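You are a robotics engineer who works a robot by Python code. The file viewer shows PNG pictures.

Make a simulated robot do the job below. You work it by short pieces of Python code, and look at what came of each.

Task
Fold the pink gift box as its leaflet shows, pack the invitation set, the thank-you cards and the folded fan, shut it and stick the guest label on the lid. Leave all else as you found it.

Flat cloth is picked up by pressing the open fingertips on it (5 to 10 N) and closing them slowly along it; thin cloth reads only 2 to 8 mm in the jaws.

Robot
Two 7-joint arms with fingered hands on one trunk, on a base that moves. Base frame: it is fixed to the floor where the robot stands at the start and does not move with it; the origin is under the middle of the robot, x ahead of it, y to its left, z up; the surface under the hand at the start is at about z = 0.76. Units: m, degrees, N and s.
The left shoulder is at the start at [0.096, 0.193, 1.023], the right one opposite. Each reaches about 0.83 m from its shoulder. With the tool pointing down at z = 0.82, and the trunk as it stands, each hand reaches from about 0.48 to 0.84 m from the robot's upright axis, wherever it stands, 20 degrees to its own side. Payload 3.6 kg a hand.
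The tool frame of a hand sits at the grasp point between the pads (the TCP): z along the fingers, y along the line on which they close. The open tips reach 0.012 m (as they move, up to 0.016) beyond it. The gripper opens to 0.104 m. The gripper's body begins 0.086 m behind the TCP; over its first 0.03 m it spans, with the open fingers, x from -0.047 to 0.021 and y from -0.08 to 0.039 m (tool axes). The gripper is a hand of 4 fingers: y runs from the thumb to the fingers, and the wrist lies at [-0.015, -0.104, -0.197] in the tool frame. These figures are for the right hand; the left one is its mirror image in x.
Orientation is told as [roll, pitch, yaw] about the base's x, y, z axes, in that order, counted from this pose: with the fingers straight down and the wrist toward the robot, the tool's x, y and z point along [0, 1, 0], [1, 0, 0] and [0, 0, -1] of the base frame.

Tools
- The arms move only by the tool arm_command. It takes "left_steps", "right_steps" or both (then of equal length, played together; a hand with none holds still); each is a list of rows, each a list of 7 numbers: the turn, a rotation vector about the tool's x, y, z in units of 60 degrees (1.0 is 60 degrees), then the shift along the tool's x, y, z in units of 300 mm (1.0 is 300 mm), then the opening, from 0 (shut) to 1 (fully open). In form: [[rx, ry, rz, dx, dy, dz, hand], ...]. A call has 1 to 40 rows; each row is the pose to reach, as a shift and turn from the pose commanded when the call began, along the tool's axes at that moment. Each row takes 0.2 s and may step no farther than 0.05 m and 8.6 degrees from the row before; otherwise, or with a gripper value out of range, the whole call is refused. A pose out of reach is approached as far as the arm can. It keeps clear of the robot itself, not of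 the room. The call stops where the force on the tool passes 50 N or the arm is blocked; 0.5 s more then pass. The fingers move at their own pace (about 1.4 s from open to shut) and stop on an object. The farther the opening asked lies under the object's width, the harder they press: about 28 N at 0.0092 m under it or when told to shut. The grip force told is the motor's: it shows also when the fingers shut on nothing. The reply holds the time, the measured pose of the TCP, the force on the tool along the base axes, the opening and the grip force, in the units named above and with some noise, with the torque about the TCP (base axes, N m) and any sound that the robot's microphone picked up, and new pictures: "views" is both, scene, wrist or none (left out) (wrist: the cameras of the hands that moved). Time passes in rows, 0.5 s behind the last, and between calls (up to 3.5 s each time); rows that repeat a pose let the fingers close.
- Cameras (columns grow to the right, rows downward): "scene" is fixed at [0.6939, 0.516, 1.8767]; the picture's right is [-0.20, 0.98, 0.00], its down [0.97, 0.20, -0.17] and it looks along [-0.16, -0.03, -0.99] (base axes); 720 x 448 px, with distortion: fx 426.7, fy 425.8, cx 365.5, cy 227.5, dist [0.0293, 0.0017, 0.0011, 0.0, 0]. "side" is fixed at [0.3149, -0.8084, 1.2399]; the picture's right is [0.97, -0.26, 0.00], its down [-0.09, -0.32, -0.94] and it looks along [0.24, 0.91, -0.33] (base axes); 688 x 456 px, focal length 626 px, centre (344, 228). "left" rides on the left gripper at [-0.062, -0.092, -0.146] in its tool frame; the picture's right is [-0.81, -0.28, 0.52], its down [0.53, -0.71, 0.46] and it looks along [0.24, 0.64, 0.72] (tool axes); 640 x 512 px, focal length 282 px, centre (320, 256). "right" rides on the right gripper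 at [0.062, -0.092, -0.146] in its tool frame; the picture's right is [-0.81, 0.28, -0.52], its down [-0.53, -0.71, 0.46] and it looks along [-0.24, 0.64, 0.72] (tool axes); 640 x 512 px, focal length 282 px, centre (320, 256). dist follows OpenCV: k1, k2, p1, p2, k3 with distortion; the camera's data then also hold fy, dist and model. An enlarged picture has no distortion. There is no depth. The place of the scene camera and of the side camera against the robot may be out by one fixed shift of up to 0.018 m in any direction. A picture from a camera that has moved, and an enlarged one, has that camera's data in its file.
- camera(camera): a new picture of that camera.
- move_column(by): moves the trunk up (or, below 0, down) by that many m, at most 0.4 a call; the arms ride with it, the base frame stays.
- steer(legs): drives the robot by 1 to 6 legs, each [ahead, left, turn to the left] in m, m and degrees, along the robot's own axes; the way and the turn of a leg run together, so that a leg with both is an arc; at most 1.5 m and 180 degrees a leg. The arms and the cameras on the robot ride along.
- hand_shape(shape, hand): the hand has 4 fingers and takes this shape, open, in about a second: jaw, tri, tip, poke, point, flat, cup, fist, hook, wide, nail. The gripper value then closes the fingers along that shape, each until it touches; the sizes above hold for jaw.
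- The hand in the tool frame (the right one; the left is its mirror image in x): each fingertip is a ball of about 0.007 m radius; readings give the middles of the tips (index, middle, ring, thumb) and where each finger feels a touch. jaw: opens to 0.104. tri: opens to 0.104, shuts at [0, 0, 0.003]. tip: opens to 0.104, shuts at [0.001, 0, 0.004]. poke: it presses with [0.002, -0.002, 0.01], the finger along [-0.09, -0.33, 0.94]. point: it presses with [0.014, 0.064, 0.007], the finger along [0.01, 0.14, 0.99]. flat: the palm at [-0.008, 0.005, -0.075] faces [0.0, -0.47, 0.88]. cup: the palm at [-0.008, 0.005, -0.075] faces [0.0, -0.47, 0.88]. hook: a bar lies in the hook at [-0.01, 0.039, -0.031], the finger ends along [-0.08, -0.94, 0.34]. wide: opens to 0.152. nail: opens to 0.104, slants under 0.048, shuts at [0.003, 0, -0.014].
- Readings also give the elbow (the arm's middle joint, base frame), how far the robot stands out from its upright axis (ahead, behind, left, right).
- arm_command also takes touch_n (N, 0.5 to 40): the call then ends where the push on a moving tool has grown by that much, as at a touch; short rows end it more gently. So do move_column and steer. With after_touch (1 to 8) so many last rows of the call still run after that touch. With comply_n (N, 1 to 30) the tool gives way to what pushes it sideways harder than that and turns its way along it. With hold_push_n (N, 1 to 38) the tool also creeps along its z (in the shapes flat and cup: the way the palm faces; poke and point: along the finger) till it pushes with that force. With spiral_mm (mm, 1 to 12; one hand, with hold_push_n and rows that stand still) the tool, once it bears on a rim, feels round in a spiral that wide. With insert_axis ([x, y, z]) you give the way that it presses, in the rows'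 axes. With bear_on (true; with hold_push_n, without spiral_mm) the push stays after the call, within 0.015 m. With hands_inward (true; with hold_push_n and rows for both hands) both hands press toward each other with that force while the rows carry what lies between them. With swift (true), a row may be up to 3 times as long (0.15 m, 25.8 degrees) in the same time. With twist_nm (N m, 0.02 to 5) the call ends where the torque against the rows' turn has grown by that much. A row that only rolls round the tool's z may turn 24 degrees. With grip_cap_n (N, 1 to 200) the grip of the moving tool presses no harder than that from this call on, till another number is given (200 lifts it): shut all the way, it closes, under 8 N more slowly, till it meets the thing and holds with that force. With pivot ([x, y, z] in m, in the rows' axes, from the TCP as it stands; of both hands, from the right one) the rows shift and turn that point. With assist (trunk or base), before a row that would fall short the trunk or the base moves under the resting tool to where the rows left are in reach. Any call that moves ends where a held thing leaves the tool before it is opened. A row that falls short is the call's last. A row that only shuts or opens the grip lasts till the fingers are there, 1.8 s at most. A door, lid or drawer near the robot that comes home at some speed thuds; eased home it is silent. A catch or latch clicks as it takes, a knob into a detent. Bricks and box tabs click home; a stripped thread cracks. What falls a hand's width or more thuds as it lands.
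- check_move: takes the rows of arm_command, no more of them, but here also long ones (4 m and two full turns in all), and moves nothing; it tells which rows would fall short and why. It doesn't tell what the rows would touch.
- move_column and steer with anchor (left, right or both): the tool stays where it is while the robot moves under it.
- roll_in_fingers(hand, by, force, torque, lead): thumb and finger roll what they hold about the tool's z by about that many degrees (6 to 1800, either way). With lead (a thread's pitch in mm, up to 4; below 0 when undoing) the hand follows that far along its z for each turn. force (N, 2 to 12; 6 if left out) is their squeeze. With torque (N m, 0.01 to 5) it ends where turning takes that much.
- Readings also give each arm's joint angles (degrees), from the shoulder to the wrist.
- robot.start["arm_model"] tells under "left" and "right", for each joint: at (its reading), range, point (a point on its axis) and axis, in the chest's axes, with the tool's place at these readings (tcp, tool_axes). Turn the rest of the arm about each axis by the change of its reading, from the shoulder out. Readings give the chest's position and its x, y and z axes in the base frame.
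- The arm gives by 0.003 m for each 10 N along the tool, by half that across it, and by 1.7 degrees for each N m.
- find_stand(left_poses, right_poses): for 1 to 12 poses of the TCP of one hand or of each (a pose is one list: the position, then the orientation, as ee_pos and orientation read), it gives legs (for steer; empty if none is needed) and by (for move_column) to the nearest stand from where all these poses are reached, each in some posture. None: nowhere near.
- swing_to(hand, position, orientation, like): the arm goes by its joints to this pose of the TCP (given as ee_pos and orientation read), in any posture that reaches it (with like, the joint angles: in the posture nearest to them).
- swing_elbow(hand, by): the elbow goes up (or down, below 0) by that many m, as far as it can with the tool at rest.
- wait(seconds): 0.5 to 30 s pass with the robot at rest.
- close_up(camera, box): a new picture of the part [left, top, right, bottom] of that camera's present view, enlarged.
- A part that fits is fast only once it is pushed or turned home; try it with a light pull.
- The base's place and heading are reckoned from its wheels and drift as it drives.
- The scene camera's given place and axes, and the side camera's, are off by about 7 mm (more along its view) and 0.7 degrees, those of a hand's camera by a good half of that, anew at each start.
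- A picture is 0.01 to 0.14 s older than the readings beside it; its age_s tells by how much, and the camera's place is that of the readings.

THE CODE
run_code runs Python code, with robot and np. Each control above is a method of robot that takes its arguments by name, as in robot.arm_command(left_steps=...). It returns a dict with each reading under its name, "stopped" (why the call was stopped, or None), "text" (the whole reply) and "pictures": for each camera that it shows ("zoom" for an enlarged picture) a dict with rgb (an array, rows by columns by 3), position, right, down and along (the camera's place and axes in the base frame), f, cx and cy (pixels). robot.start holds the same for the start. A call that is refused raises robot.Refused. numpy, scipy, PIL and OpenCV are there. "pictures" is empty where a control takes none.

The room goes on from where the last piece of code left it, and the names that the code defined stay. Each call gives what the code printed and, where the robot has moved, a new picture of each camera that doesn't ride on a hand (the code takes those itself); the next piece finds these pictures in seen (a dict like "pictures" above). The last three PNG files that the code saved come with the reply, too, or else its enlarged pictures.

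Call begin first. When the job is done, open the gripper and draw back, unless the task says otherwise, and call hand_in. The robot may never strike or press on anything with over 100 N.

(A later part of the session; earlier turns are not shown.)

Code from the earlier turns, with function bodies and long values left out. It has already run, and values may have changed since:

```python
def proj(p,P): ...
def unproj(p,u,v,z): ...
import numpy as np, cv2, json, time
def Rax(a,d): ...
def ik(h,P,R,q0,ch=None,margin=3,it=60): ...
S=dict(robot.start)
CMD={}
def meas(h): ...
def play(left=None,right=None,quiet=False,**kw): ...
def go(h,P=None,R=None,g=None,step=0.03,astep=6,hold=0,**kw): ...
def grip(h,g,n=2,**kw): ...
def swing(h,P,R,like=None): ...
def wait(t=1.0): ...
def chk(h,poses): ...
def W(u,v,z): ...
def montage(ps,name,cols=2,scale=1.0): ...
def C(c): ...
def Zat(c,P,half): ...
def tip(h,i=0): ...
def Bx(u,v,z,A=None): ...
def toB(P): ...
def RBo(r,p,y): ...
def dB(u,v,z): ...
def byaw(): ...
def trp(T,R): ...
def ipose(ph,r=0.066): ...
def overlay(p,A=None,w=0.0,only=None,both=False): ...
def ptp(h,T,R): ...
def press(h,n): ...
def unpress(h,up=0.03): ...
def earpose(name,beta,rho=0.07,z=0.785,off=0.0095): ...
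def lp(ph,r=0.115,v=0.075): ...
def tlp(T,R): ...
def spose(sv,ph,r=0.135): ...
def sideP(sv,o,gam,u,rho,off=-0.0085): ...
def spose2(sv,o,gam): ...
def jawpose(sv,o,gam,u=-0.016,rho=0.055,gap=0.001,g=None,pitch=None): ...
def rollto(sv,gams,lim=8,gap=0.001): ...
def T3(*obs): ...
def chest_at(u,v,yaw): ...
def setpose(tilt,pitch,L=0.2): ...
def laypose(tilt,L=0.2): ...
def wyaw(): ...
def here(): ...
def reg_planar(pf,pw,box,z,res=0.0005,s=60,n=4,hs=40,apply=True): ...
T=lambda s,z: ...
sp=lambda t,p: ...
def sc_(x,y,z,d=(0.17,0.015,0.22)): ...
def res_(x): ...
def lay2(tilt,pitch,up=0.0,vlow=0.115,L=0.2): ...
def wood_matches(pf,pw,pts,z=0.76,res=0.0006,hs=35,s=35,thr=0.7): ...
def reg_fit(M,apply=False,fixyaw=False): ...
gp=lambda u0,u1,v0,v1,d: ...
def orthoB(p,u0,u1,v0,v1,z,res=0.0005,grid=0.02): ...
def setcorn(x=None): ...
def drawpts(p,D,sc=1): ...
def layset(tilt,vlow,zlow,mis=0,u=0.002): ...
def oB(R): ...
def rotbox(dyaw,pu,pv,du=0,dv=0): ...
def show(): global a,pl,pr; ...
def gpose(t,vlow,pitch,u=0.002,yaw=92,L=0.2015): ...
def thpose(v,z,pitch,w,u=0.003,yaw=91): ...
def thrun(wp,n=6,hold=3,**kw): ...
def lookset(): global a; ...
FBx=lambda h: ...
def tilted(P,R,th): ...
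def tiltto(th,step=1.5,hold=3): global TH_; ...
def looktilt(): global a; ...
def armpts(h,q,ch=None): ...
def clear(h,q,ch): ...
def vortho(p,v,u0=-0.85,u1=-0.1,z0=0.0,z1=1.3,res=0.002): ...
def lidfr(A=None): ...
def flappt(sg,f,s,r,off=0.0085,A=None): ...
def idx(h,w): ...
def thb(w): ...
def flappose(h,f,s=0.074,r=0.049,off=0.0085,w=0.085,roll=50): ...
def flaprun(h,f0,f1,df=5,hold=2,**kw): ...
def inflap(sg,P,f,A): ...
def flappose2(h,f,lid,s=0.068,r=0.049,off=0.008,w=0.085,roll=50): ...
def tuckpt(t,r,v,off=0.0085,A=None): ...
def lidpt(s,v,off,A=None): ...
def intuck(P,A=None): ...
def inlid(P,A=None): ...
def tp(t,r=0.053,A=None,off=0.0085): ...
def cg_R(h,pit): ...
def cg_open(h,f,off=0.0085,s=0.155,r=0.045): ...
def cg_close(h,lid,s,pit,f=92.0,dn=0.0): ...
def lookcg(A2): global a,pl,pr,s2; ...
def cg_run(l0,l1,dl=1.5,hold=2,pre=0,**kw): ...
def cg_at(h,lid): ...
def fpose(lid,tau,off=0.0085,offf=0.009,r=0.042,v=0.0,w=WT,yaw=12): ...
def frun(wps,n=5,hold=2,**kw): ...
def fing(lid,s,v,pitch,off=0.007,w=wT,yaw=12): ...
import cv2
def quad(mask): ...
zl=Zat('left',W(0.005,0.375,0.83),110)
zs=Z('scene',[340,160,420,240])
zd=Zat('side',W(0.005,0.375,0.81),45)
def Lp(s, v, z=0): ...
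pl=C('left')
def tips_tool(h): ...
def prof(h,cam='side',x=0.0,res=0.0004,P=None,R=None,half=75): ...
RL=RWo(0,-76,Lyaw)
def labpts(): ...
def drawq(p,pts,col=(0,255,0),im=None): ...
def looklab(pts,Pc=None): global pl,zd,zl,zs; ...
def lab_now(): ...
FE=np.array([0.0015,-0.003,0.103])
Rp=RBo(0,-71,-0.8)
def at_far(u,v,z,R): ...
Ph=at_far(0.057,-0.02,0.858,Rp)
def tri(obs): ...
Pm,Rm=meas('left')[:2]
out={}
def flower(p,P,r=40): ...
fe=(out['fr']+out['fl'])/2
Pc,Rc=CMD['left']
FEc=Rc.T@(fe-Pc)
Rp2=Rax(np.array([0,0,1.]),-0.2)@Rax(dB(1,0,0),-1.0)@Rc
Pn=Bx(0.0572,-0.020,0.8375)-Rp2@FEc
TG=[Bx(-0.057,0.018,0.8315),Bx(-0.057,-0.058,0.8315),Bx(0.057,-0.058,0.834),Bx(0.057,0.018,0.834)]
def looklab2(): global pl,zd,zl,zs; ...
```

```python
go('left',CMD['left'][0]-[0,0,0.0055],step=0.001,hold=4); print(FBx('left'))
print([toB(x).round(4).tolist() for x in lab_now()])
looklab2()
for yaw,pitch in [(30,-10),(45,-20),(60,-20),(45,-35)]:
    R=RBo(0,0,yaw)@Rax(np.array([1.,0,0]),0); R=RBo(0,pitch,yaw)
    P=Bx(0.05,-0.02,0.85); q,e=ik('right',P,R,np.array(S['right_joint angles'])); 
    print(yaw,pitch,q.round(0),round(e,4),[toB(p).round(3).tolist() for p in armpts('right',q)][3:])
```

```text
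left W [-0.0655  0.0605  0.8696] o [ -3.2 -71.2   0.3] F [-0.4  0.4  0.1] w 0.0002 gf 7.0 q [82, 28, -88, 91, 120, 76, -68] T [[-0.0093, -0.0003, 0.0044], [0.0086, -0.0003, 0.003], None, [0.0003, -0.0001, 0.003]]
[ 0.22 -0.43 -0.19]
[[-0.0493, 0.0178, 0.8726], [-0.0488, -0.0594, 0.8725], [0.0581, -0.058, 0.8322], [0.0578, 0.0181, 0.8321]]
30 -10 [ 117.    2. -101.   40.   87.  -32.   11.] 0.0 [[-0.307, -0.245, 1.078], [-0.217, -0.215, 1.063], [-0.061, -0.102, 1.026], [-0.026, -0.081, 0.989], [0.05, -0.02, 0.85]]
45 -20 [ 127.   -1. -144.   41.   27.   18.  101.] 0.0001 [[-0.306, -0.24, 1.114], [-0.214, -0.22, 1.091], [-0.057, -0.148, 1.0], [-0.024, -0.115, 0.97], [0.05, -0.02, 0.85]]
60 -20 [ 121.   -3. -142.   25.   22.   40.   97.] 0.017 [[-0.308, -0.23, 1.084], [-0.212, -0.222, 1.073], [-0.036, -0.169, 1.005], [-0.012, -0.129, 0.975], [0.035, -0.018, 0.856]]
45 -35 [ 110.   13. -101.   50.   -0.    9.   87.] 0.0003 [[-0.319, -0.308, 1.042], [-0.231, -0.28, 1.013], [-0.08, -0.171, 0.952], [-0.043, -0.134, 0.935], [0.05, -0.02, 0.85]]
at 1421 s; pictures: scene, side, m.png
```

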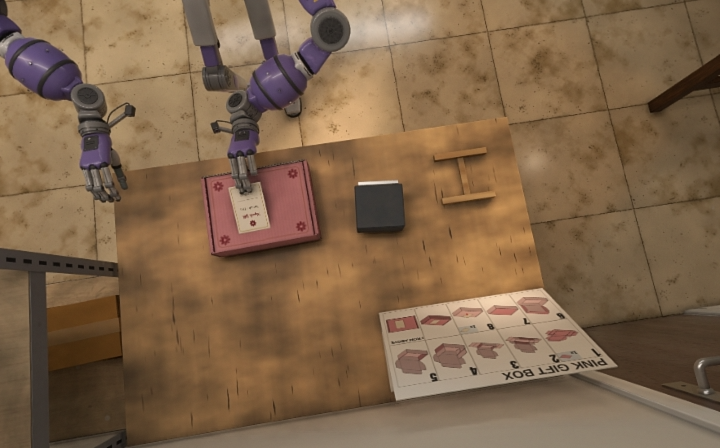

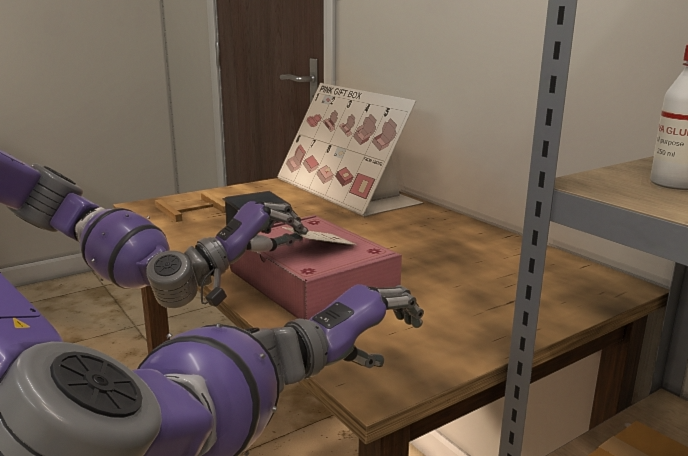

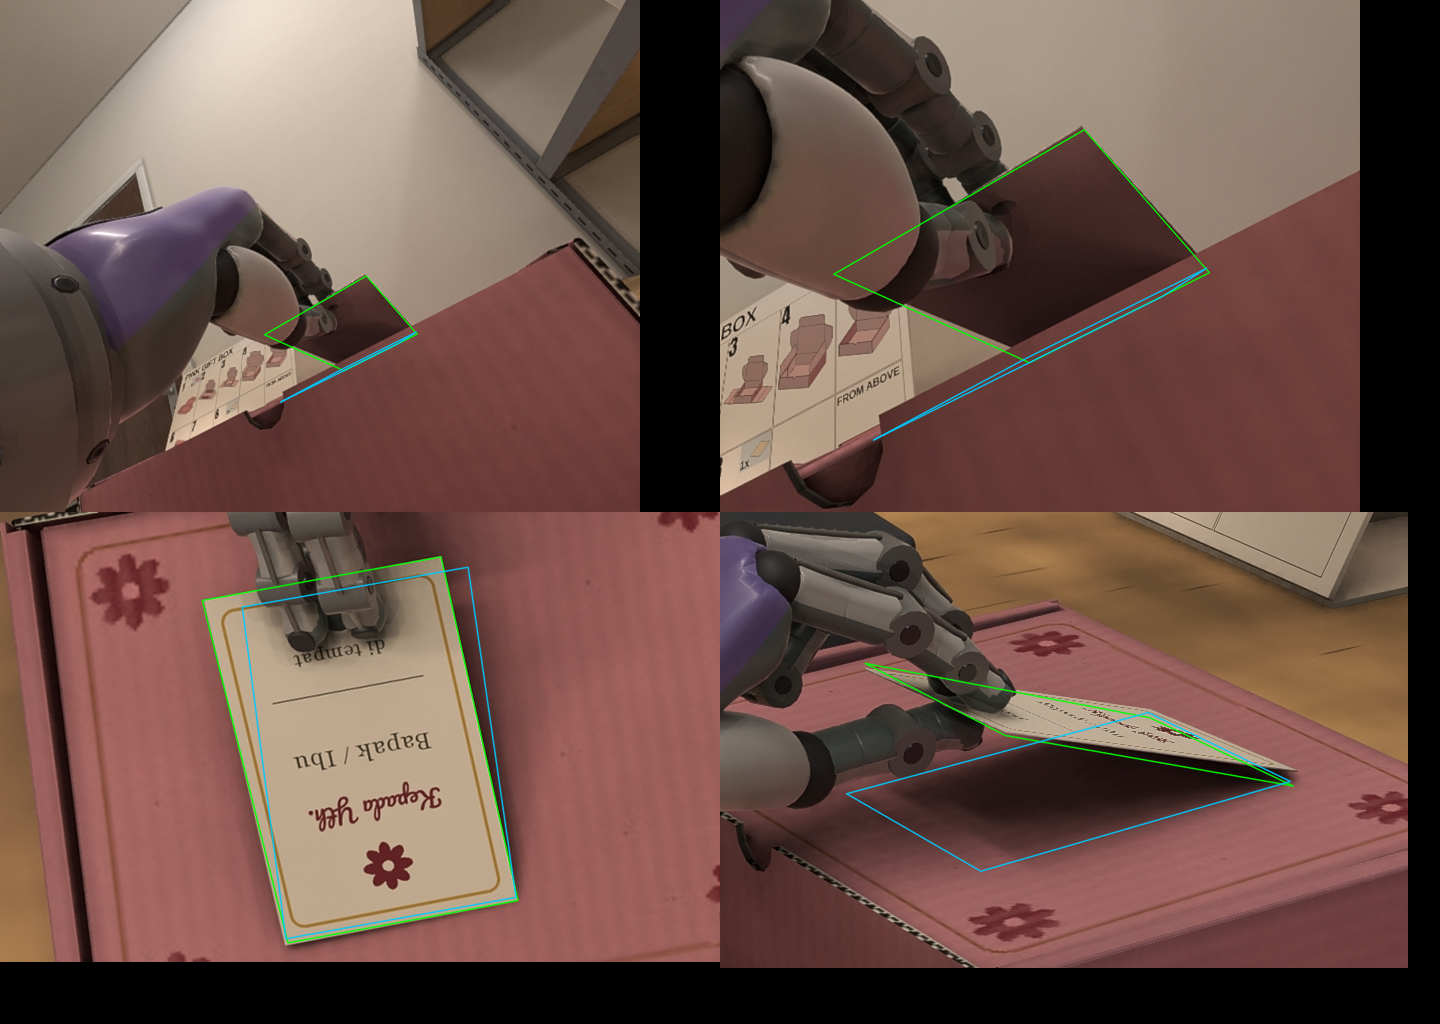

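```python
grip('left',0.06,5)
wait(0.6)
print(tips_tool('left').round(4))
looklab2()
```

```text
left W [-0.0654  0.0606  0.8696] o [ -3.2 -71.2   0.3] F [ 0.3 -0.1 -0.1] w 0.0046 gf 0.0 q [82, 28, -88, 91, 120, 76, -68] T None
[[-0.0087  0.01    0.0042]
 [ 0.0093  0.0099  0.0045]
 [ 0.0255 -0.0065 -0.0563]
 [ 0.0001 -0.0109  0.0035]]
at 1424 s; pictures: scene, side, m.png
```

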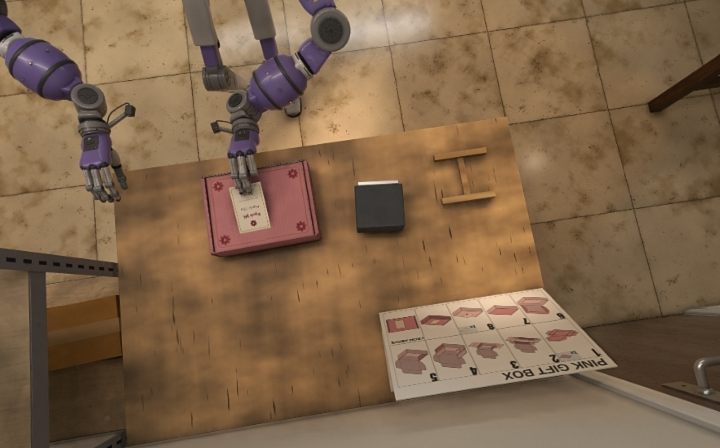

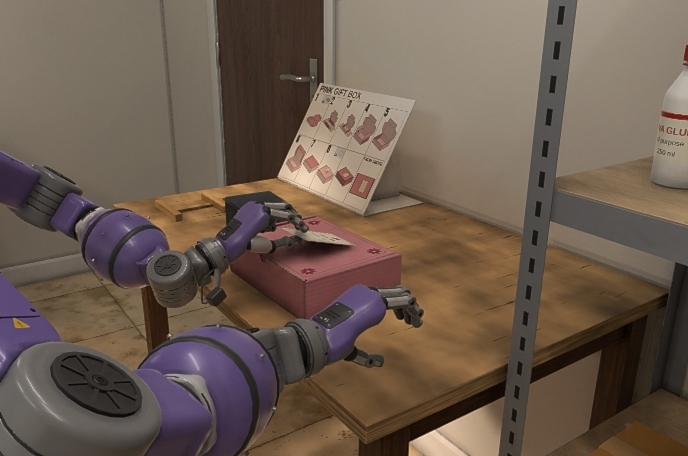

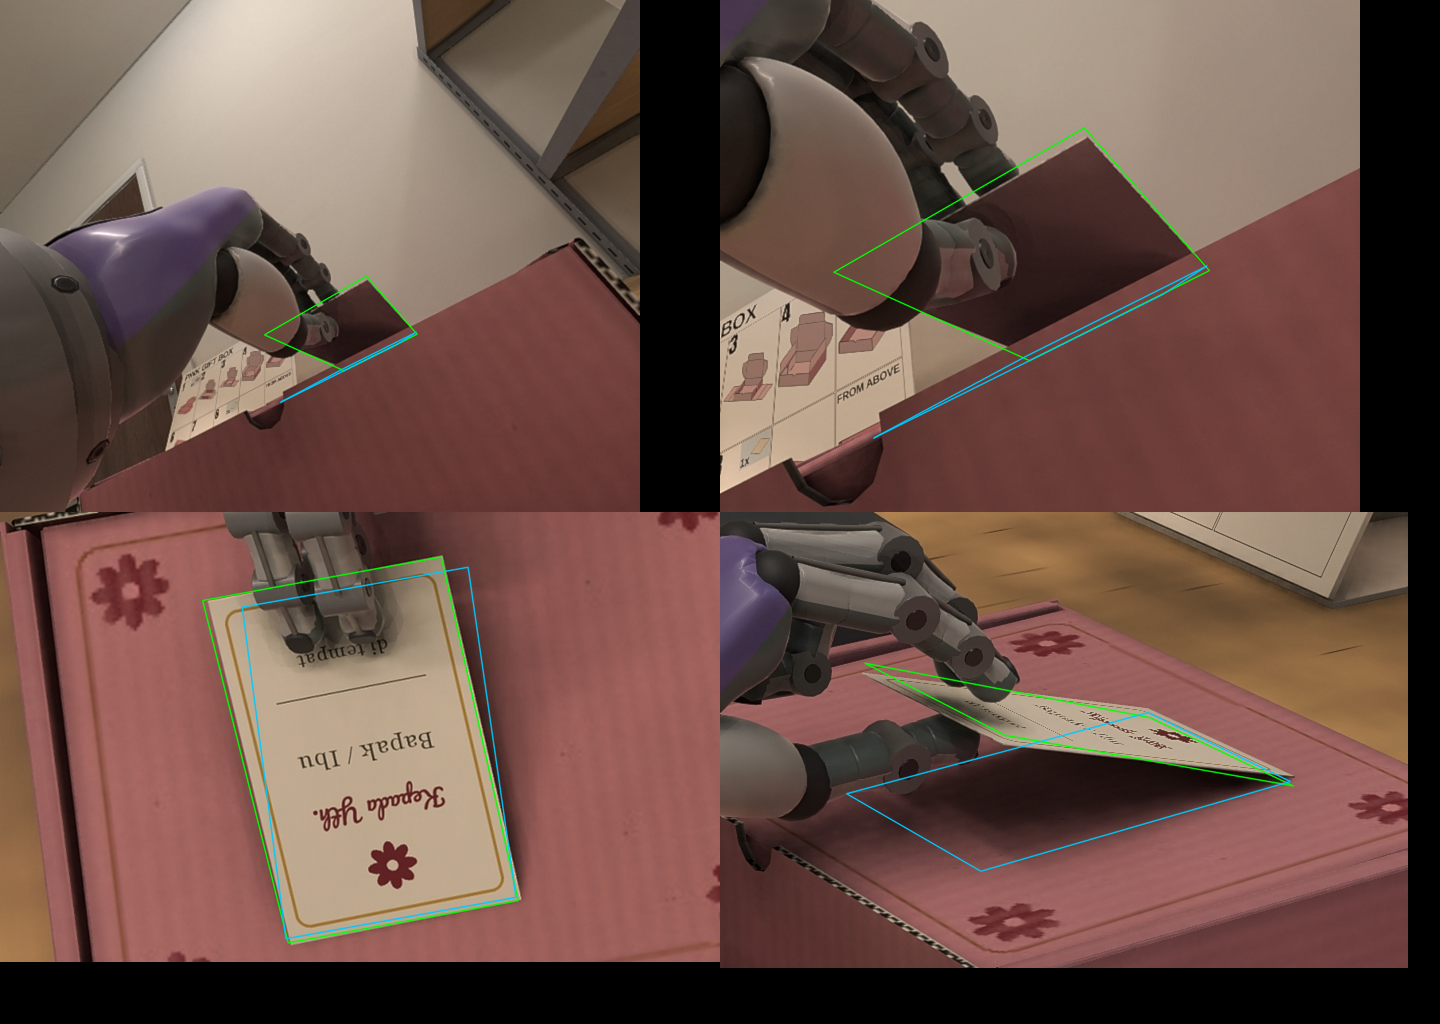

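```python
def farcorners():
    p=Zat('scene',Bx(0.0,-0.02,0.84),48); im=p['rgb'].astype(float)
    m=(im[...,1]>0.80*im[...,0])&(im[...,1]>110)
    m=cv2.morphologyEx(m.astype(np.uint8),cv2.MORPH_OPEN,np.ones((3,3)))
    m=cv2.morphologyEx(m,cv2.MORPH_CLOSE,np.ones((9,9)))
    n,lab,stt,_=cv2.connectedComponentsWithStats(m); x,y=np.array(proj(p,Bx(0.03,-0.02,0.84))).ravel()[:2]
    k=1+np.argmax(stt[1:,4]); ys,xs=np.nonzero(lab==k)
    res=[]
    for d in ((1.2,0.8),(-0.8,1.2),(-1.2,-0.8),(0.8,-1.2)):
        i=np.argmax(d[0]*xs+d[1]*ys); res.append((xs[i],ys[i]))
    return [toB(unproj(p,x,y,z)).round(4).tolist()[:2] for (x,y),z in zip(res,(0.835,0.835,0.8325,0.8325))]
print(farcorners())
go('left',CMD['left'][0]+dB(-0.004,0,0),step=0.001,hold=3)
print(farcorners())
looklab2()
```

```text
[[0.0579, 0.0196], [0.0595, -0.056], [-0.0607, -0.0683], [-0.062, 0.0101]]
left W [-0.0703  0.0598  0.8705] o [ -3.2 -71.2   0.3] F [ 0.1  0.1 -0.6] w 0.0046 gf 0.1 q [82, 28, -88, 92, 120, 76, -68] T None
[[0.0572, 0.0194], [0.0588, -0.0563], [-0.0611, -0.0686], [-0.0627, 0.0098]]
at 1425 s; pictures: scene, side, m.png
```

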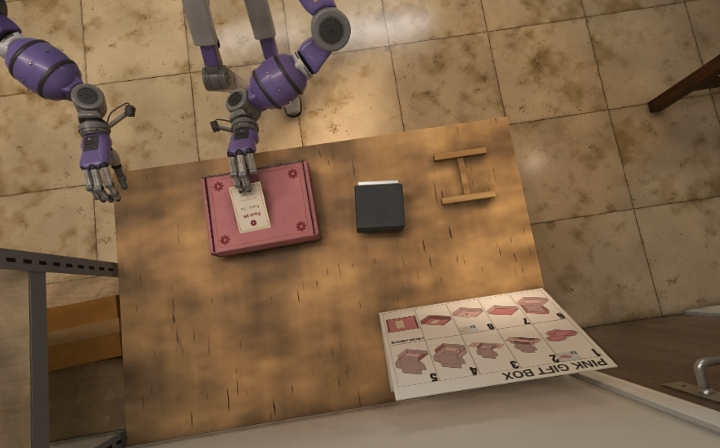

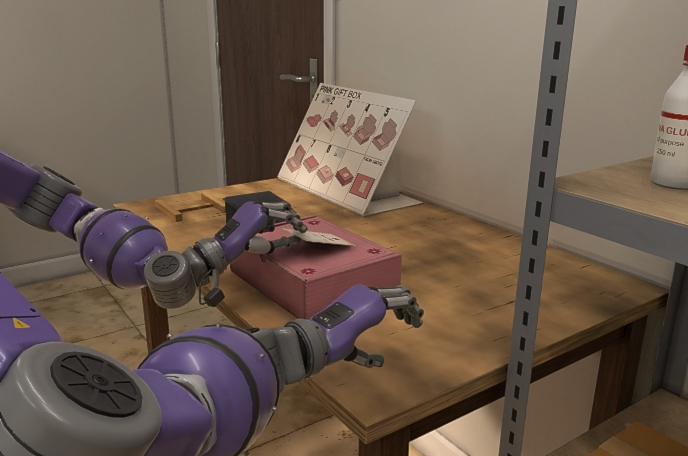

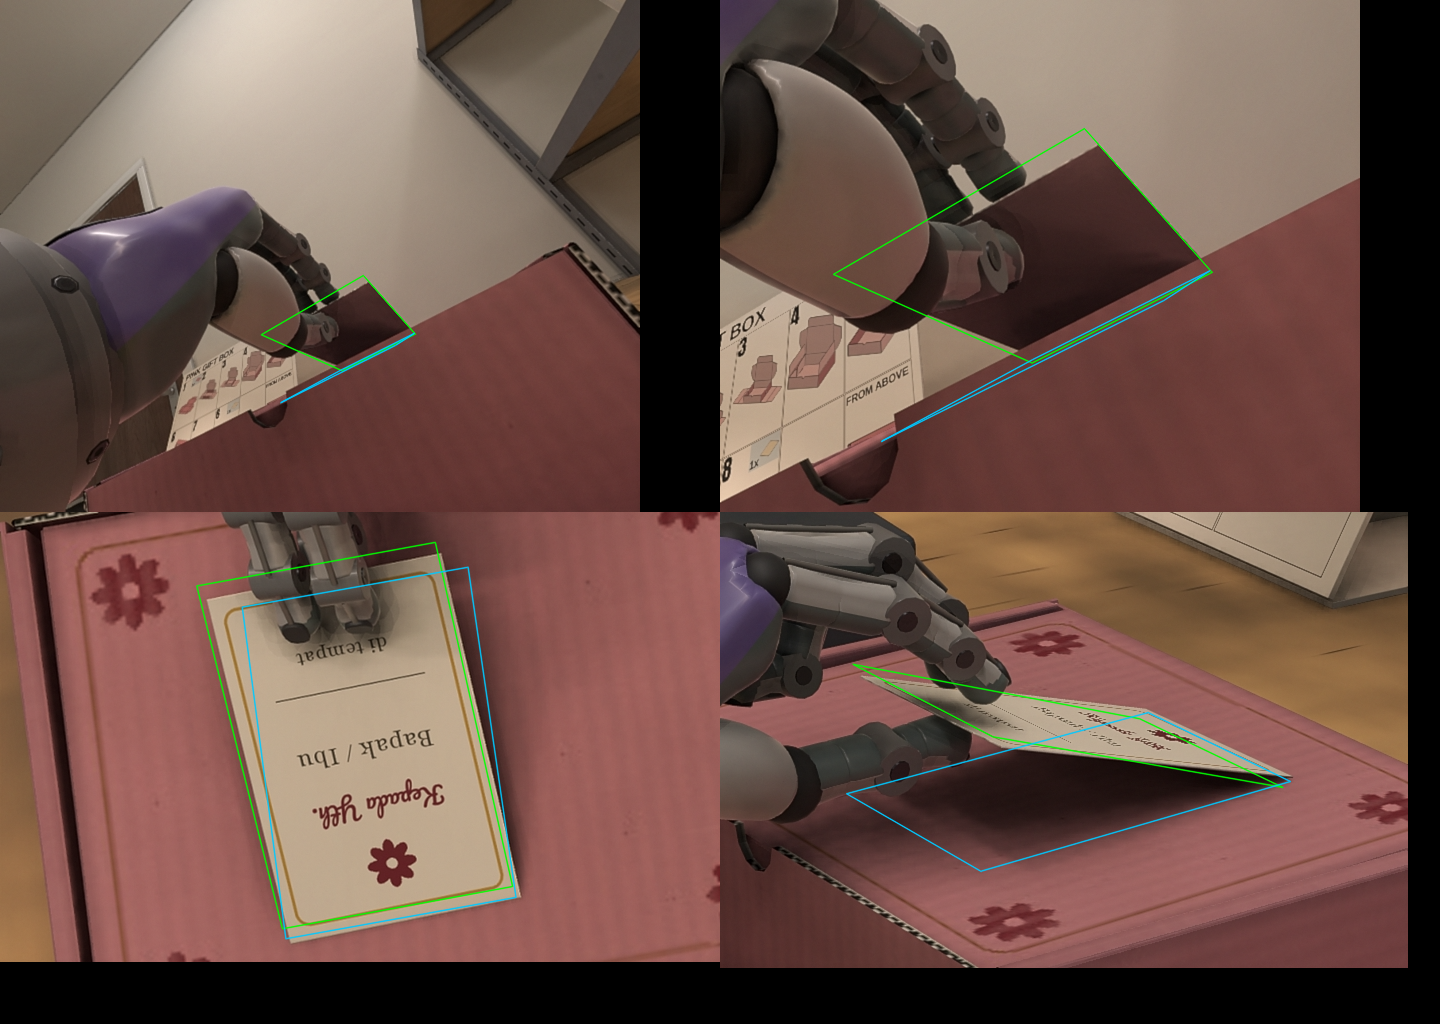

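```python
Pc,Rc=CMD['left']; tt=np.array([0,-0.0109,0.0035]); T0=Pc+Rc@tt; print(toB(T0),toB(tip('left',3)))
rows=[]
for k in range(1,11):
    f=k/10; R=Rax(dB(0,1,0),15*f)@Rc; T=T0+dB(-0.0043,0.0015,-0.0125)*f
    rows.append((T-R@tt,R,0.06))
print(chk('left',rows[-1:]))
play(left=rows+[rows[-1]]*3); print(FBx('left'),toB(tip('left',3)))
print(farcorners())
looklab2()
```

```text
[-0.0448 -0.0202  0.8562] [-0.0445 -0.0219  0.8591]
every row is in reach
left fingertips at the last pose, as now bent (base frame): [[0.494, 0.184, 0.863], [0.487, 0.201, 0.863], [0.426, 0.195, 0.882], [0.479, 0.188, 0.846]]
left W [-0.07    0.0633  0.8556] o [ -1.7 -56.4  -1.2] F [ 0.4  0.8 -0.2] w 0.0046 gf 0.0 q [83, 31, -83, 100, 138, 72, -80] T None
[0.39 0.17 0.48] [-0.0473 -0.0184  0.8446]
[[0.0593, 0.0197], [0.0589, -0.0559], [-0.0601, -0.0614], [-0.0596, 0.0158]]
at 1428 s; pictures: scene, side, m.png
```

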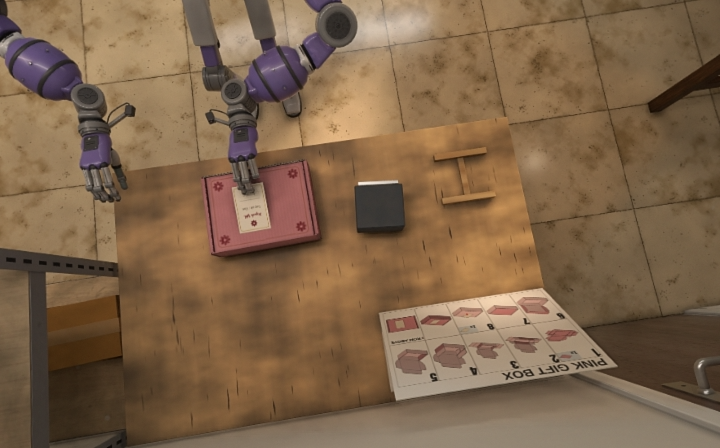

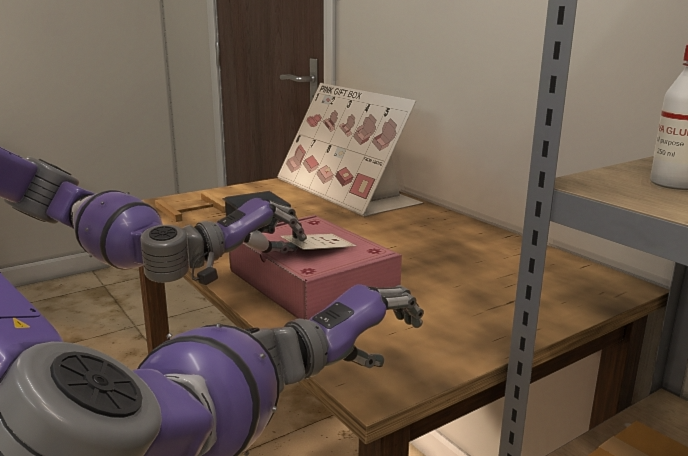

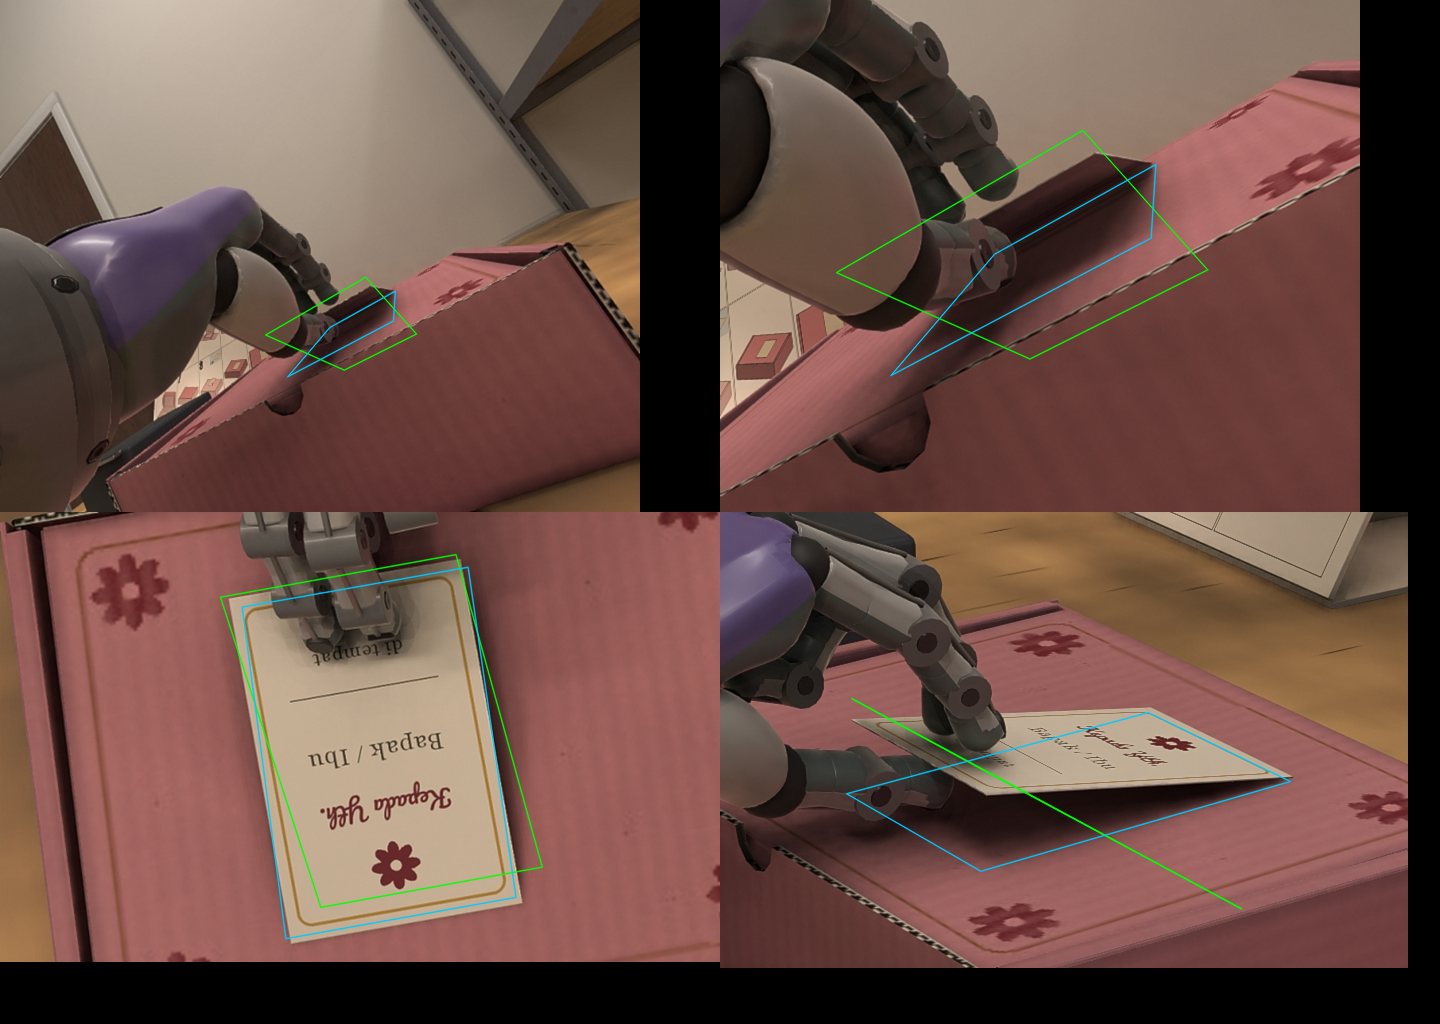

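```python
for k in range(6):
    go('left',CMD['left'][0]+dB(-0.003,-0.0002,0),step=0.0015,hold=2,quiet=True)
    fc=farcorners(); print(toB(tip('left',3)),fc)
    if fc[0][0]<0.0555: break
looklab2()
```

```text
[-0.051  -0.0182  0.8452] [[0.0586, 0.0195], [0.0585, -0.0559], [-0.0604, -0.0613], [-0.0599, 0.0158]]
[-0.0542 -0.0195  0.8457] [[0.0579, 0.0196], [0.0578, -0.0561], [-0.0609, -0.0619], [-0.061, 0.0153]]
[-0.0561 -0.0195  0.8467] [[0.0573, 0.0197], [0.0578, -0.0561], [-0.061, -0.0626], [-0.0614, 0.015]]
[-0.0599 -0.0198  0.845 ] [[0.0576, 0.0197], [0.0578, -0.0561], [-0.0609, -0.0619], [-0.061, 0.0153]]
[-0.0638 -0.0192  0.8458] [[0.0621, 0.0187], [0.0617, -0.057], [-0.0522, -0.0561], [-0.0515, 0.0197]]
[-0.065  -0.0191  0.8464] [[0.0621, 0.0187], [0.0617, -0.057], [-0.0522, -0.0561], [-0.0515, 0.0197]]
at 1435 s; pictures: scene, side, m.png
```

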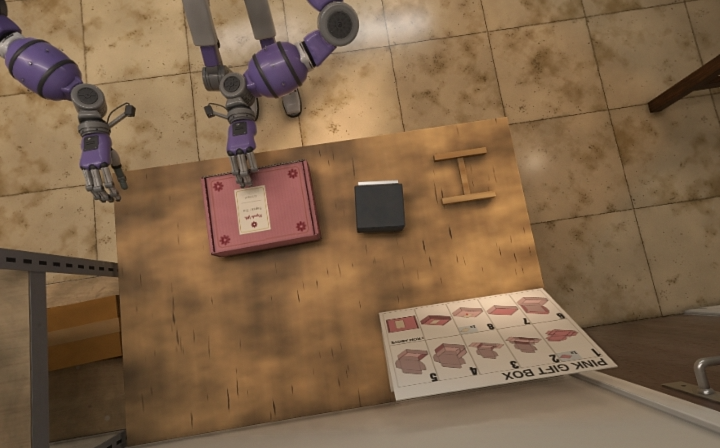

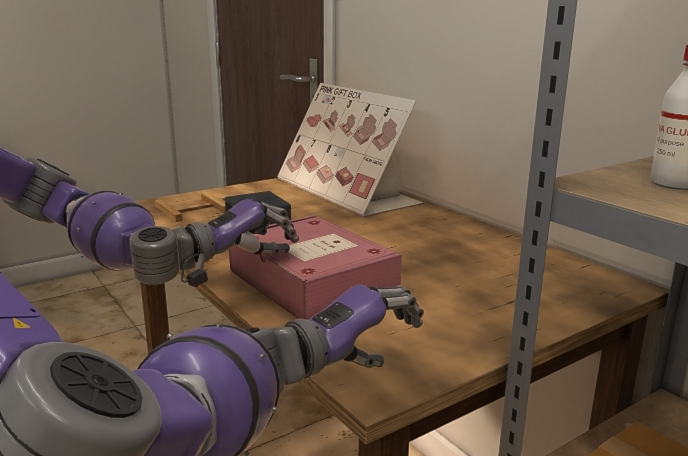

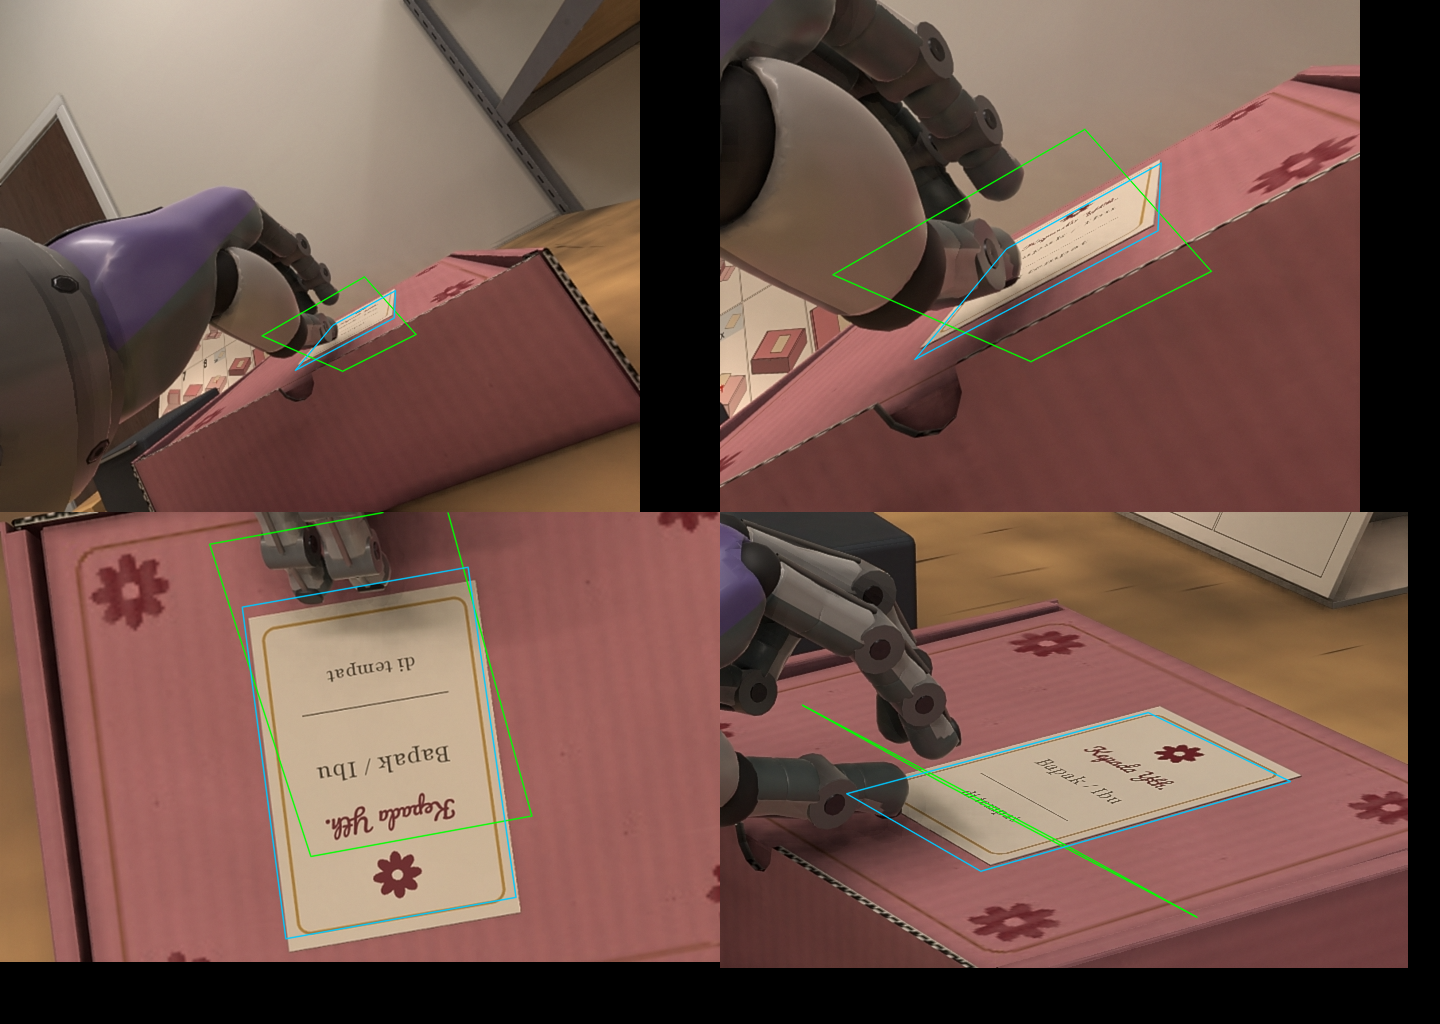

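```python
go('left',CMD['left'][0]+dB(-0.004,0,0.02),step=0.005)
go('left',CMD['left'][0]+dB(0.0,0.06,0.12),g=0.35,step=0.02,hold=2)
print(farcorners()); tp=tips_tool('left'); print(tp.round(4))
for pitch,yaw in [(4,0),(4,-10),(0,-20)]:
    R=RBo(0,pitch,yaw); P=Bx(0.071,-0.019,0.842)-R@((tp[0]+tp[1])/2)
    q,e=ik('left',P,R,np.array([119,15,-80,55,71,-57,18.])); print(pitch,yaw,q.round(0),e,[toB(P+R@t).round(4).tolist() for t in tp])
```

```text
left W [-0.0919  0.0628  0.8762] o [ -1.7 -56.4  -1.1] F [-0.5 -0.3  0.2] w 0.0046 gf 0.0 q [83, 32, -84, 107, 140, 76, -83] T None
left W [-0.0929  0.1235  0.9953] o [ -1.7 -56.4  -1.2] F [-0.1  0.9 -0.2] w 0.0344 gf 0.1 q [94, 46, -76, 124, 158, 76, -93] T None
[[0.0621, 0.0187], [0.0617, -0.057], [-0.0522, -0.0561], [-0.0515, 0.0197]]
[[-0.0081  0.0245  0.0038]
 [ 0.0089  0.0247  0.0034]
 [ 0.0255 -0.0065 -0.0563]
 [ 0.0003 -0.0257  0.003 ]]
4 0 [115.   9. -86.  43.  61. -61.  43.] 0.00022884923285068965 [[0.0709, -0.0275, 0.8418], [0.0711, -0.0105, 0.8422], [0.0442, 0.0061, 0.9039], [0.0209, -0.0191, 0.8461]]
4 -10 [114.  11. -84.  43.  66. -57.  29.] 4.0020579049690595e-05 [[0.0694, -0.0274, 0.8418], [0.0726, -0.0106, 0.8422], [0.0489, 0.0104, 0.9039], [0.0216, -0.0104, 0.8461]]
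0 -20 [112.  16. -83.  49.  68. -52.  19.] 1.4154434959178675e-05 [[0.068, -0.027, 0.8418], [0.074, -0.011, 0.8422], [0.0504, 0.0152, 0.9019], [0.0237, -0.0019, 0.8426]]
at 1438 s; pictures: scene, side, 1334_zoom.png
```

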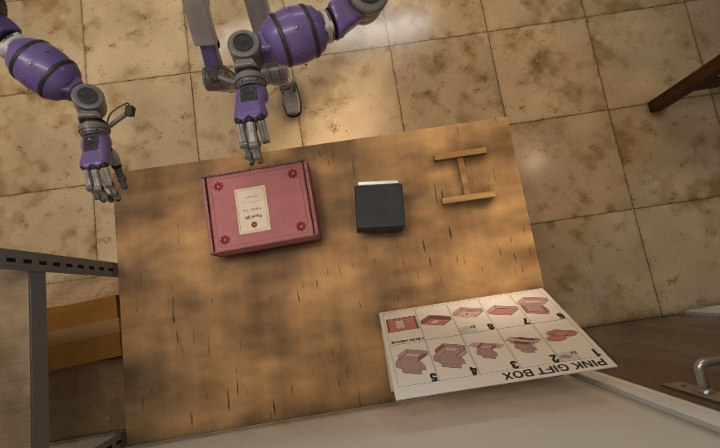

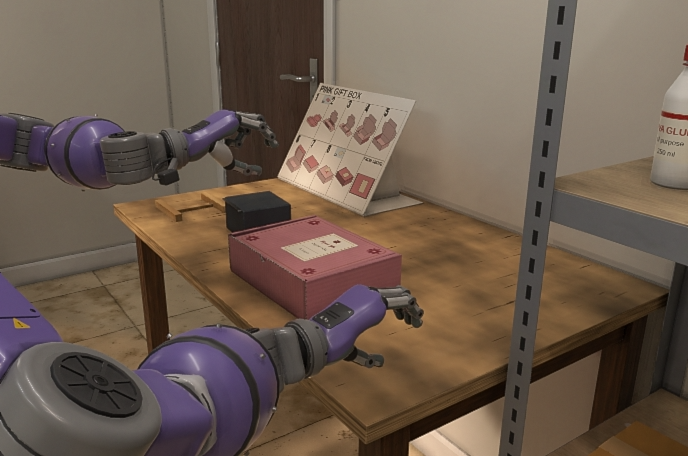

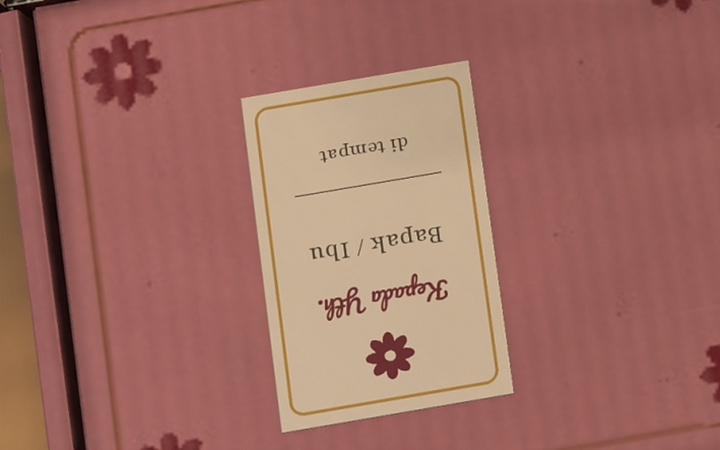

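```python
P=W(-0.05,0.13,1.0); R=RBo(0,-10,0)
q,e=ik('left',P,R,np.array([119,30,-80,80,60,-70,50.])); print(q,e)
swing('left',P,R,like=[float(x) for x in q])
Rn=RBo(0,4,0); tf=(tp[0]+tp[1])/2
go('left',Bx(0.072,-0.019,0.89)-Rn@tf,Rn,step=0.02)
go('left',Bx(0.072,-0.019,0.850)-Rn@tf,Rn,step=0.008,hold=4)
print([toB(tip('left',i)).round(4).tolist() for i in (0,1,3)],FBx('left'))
def looklab3():
    Pc=Bx(0.04,-0.02,0.84)
    zl=Zat('left',Pc,120); zs=Zat('scene',Bx(0.0,-0.02,0.84),48); zd=Zat('side',Pc,45); zd2=Zat('side',Bx(0.065,-0.02,0.84),16)
    montage([drawq(x,TG,(0,200,255)) for x in (zl,zs,zd)]+[zd2],'m.png',2)
looklab3()
```

```text
[123.7665  38.0468 -80.6435  94.7331  51.8066 -75.7582  60.8249] 0.00028261266141748937
left W [-0.0487  0.1302  0.9994] o [-0.2 -9.8 -1.9] F [ 0.2  0.4 -1.1] w 0.0349 gf 0.0 q [120, 37, -77, 94, 50, -77, 59] T None
left W [0.0203 0.0591 0.8977] o [ 0.3  4.  -2.2] F [ 0.4 -0.8  0.3] w 0.0349 gf 0.1 q [116, 9, -77, 44, 57, -68, 39] T None
left W [0.0208 0.0583 0.8566] o [ 0.2  3.9 -2.3] F [ 0.2  0.2 -0.2] w 0.0349 gf 0.1 q [112, 8, -77, 42, 54, -64, 40] T None
[[0.073, -0.0291, 0.8504], [0.0725, -0.0109, 0.851], [0.0209, -0.0197, 0.8554]] [-0.01 -0.15  0.17]
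at 1446 s; pictures: scene, side, m.png
```

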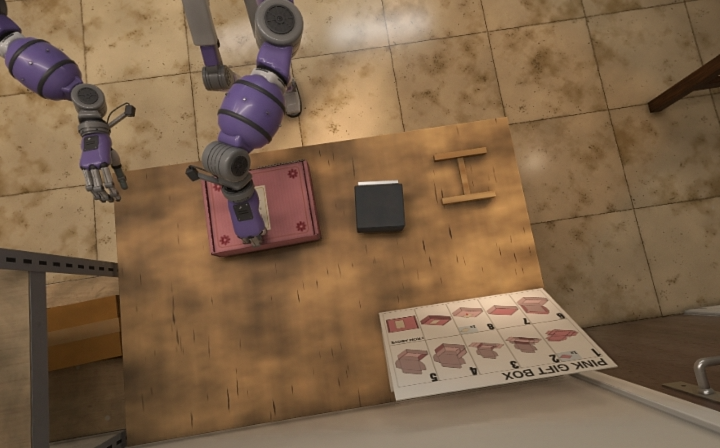

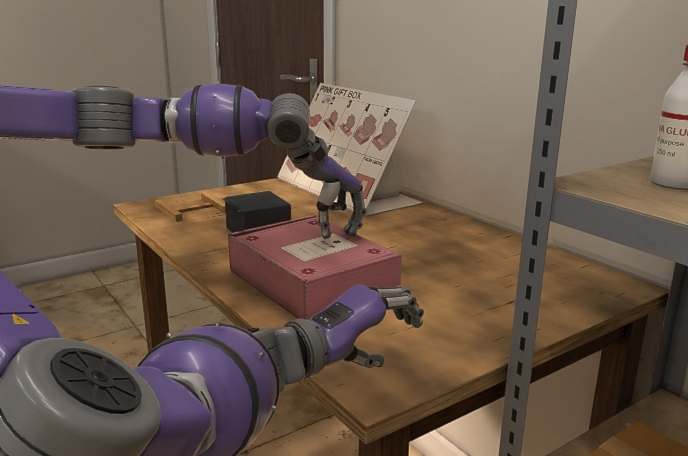

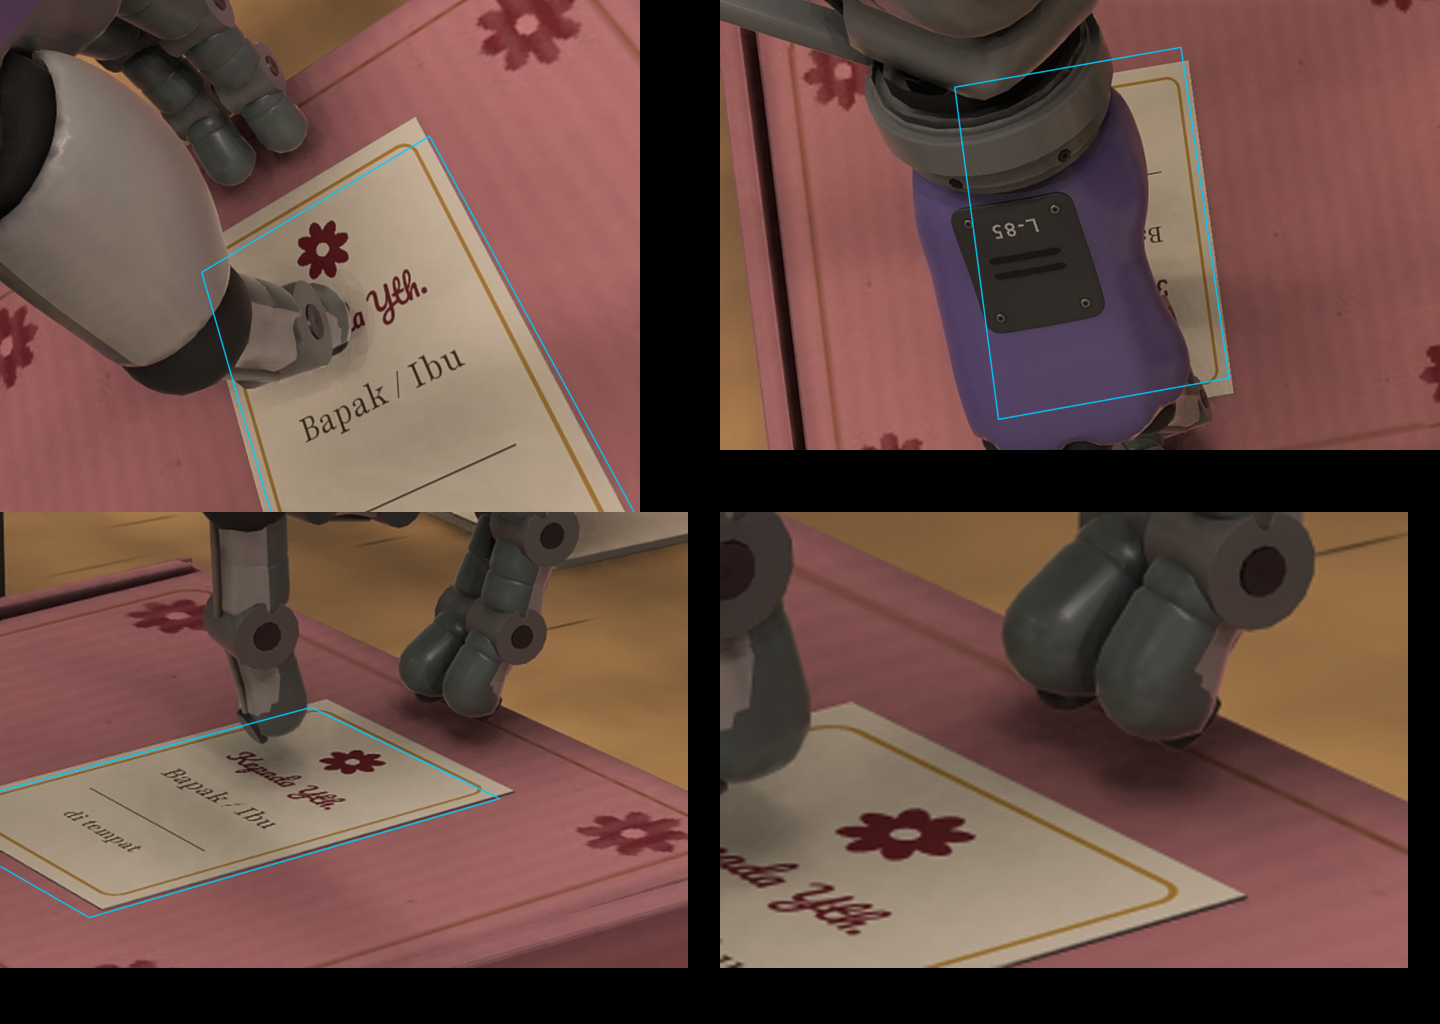

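```python
def nlcorner():
    P=Bx(-0.054,0.019,0.8325); p=Zat('scene',P,12); im=p['rgb'].astype(float)
    m=((im[...,1]>0.78*im[...,0])&(im[...,1]>100)&(im[...,2]<0.9*im[...,1])).astype(np.uint8)
    m=cv2.morphologyEx(m,cv2.MORPH_OPEN,np.ones((5,5))); ys,xs=np.nonzero(m); i=np.argmax(0.8*xs-1.2*ys)
    return toB(unproj(p,xs[i],ys[i],0.8325)).round(4)[:2]
c0=nlcorner(); print(c0)
go('left',CMD['left'][0]+dB(-0.002,0,-0.005),step=0.002,hold=3,quiet=True)
for k in range(12):
    go('left',CMD['left'][0]+dB(0,0,-0.0005),step=0.002,hold=4,quiet=True)
    F=FBx('left'); print(k,F,toB(tip('left',0)).round(4),S.get('left_touch'))
    if F[2]>0.9: break
looklab3()
```

```text
[-0.0515  0.0198]
0 [ 0.11  0.09 -0.07] [ 0.0719 -0.0272  0.8445] None
1 [0.04 0.34 0.14] [ 0.0717 -0.0274  0.8443] None
2 [0.08 0.11 0.05] [ 0.0707 -0.0284  0.8443] None
3 [-0.31  0.14  0.79] [ 0.0695 -0.0281  0.8431] [[-0.0118, 0.0253, 0.0121], None, None, None]
4 [ 0.02 -0.28  1.81] [ 0.0705 -0.0282  0.8439] [[-0.0114, 0.0266, 0.0122], None, None, None]
at 1453 s; pictures: scene, side, m.png
```

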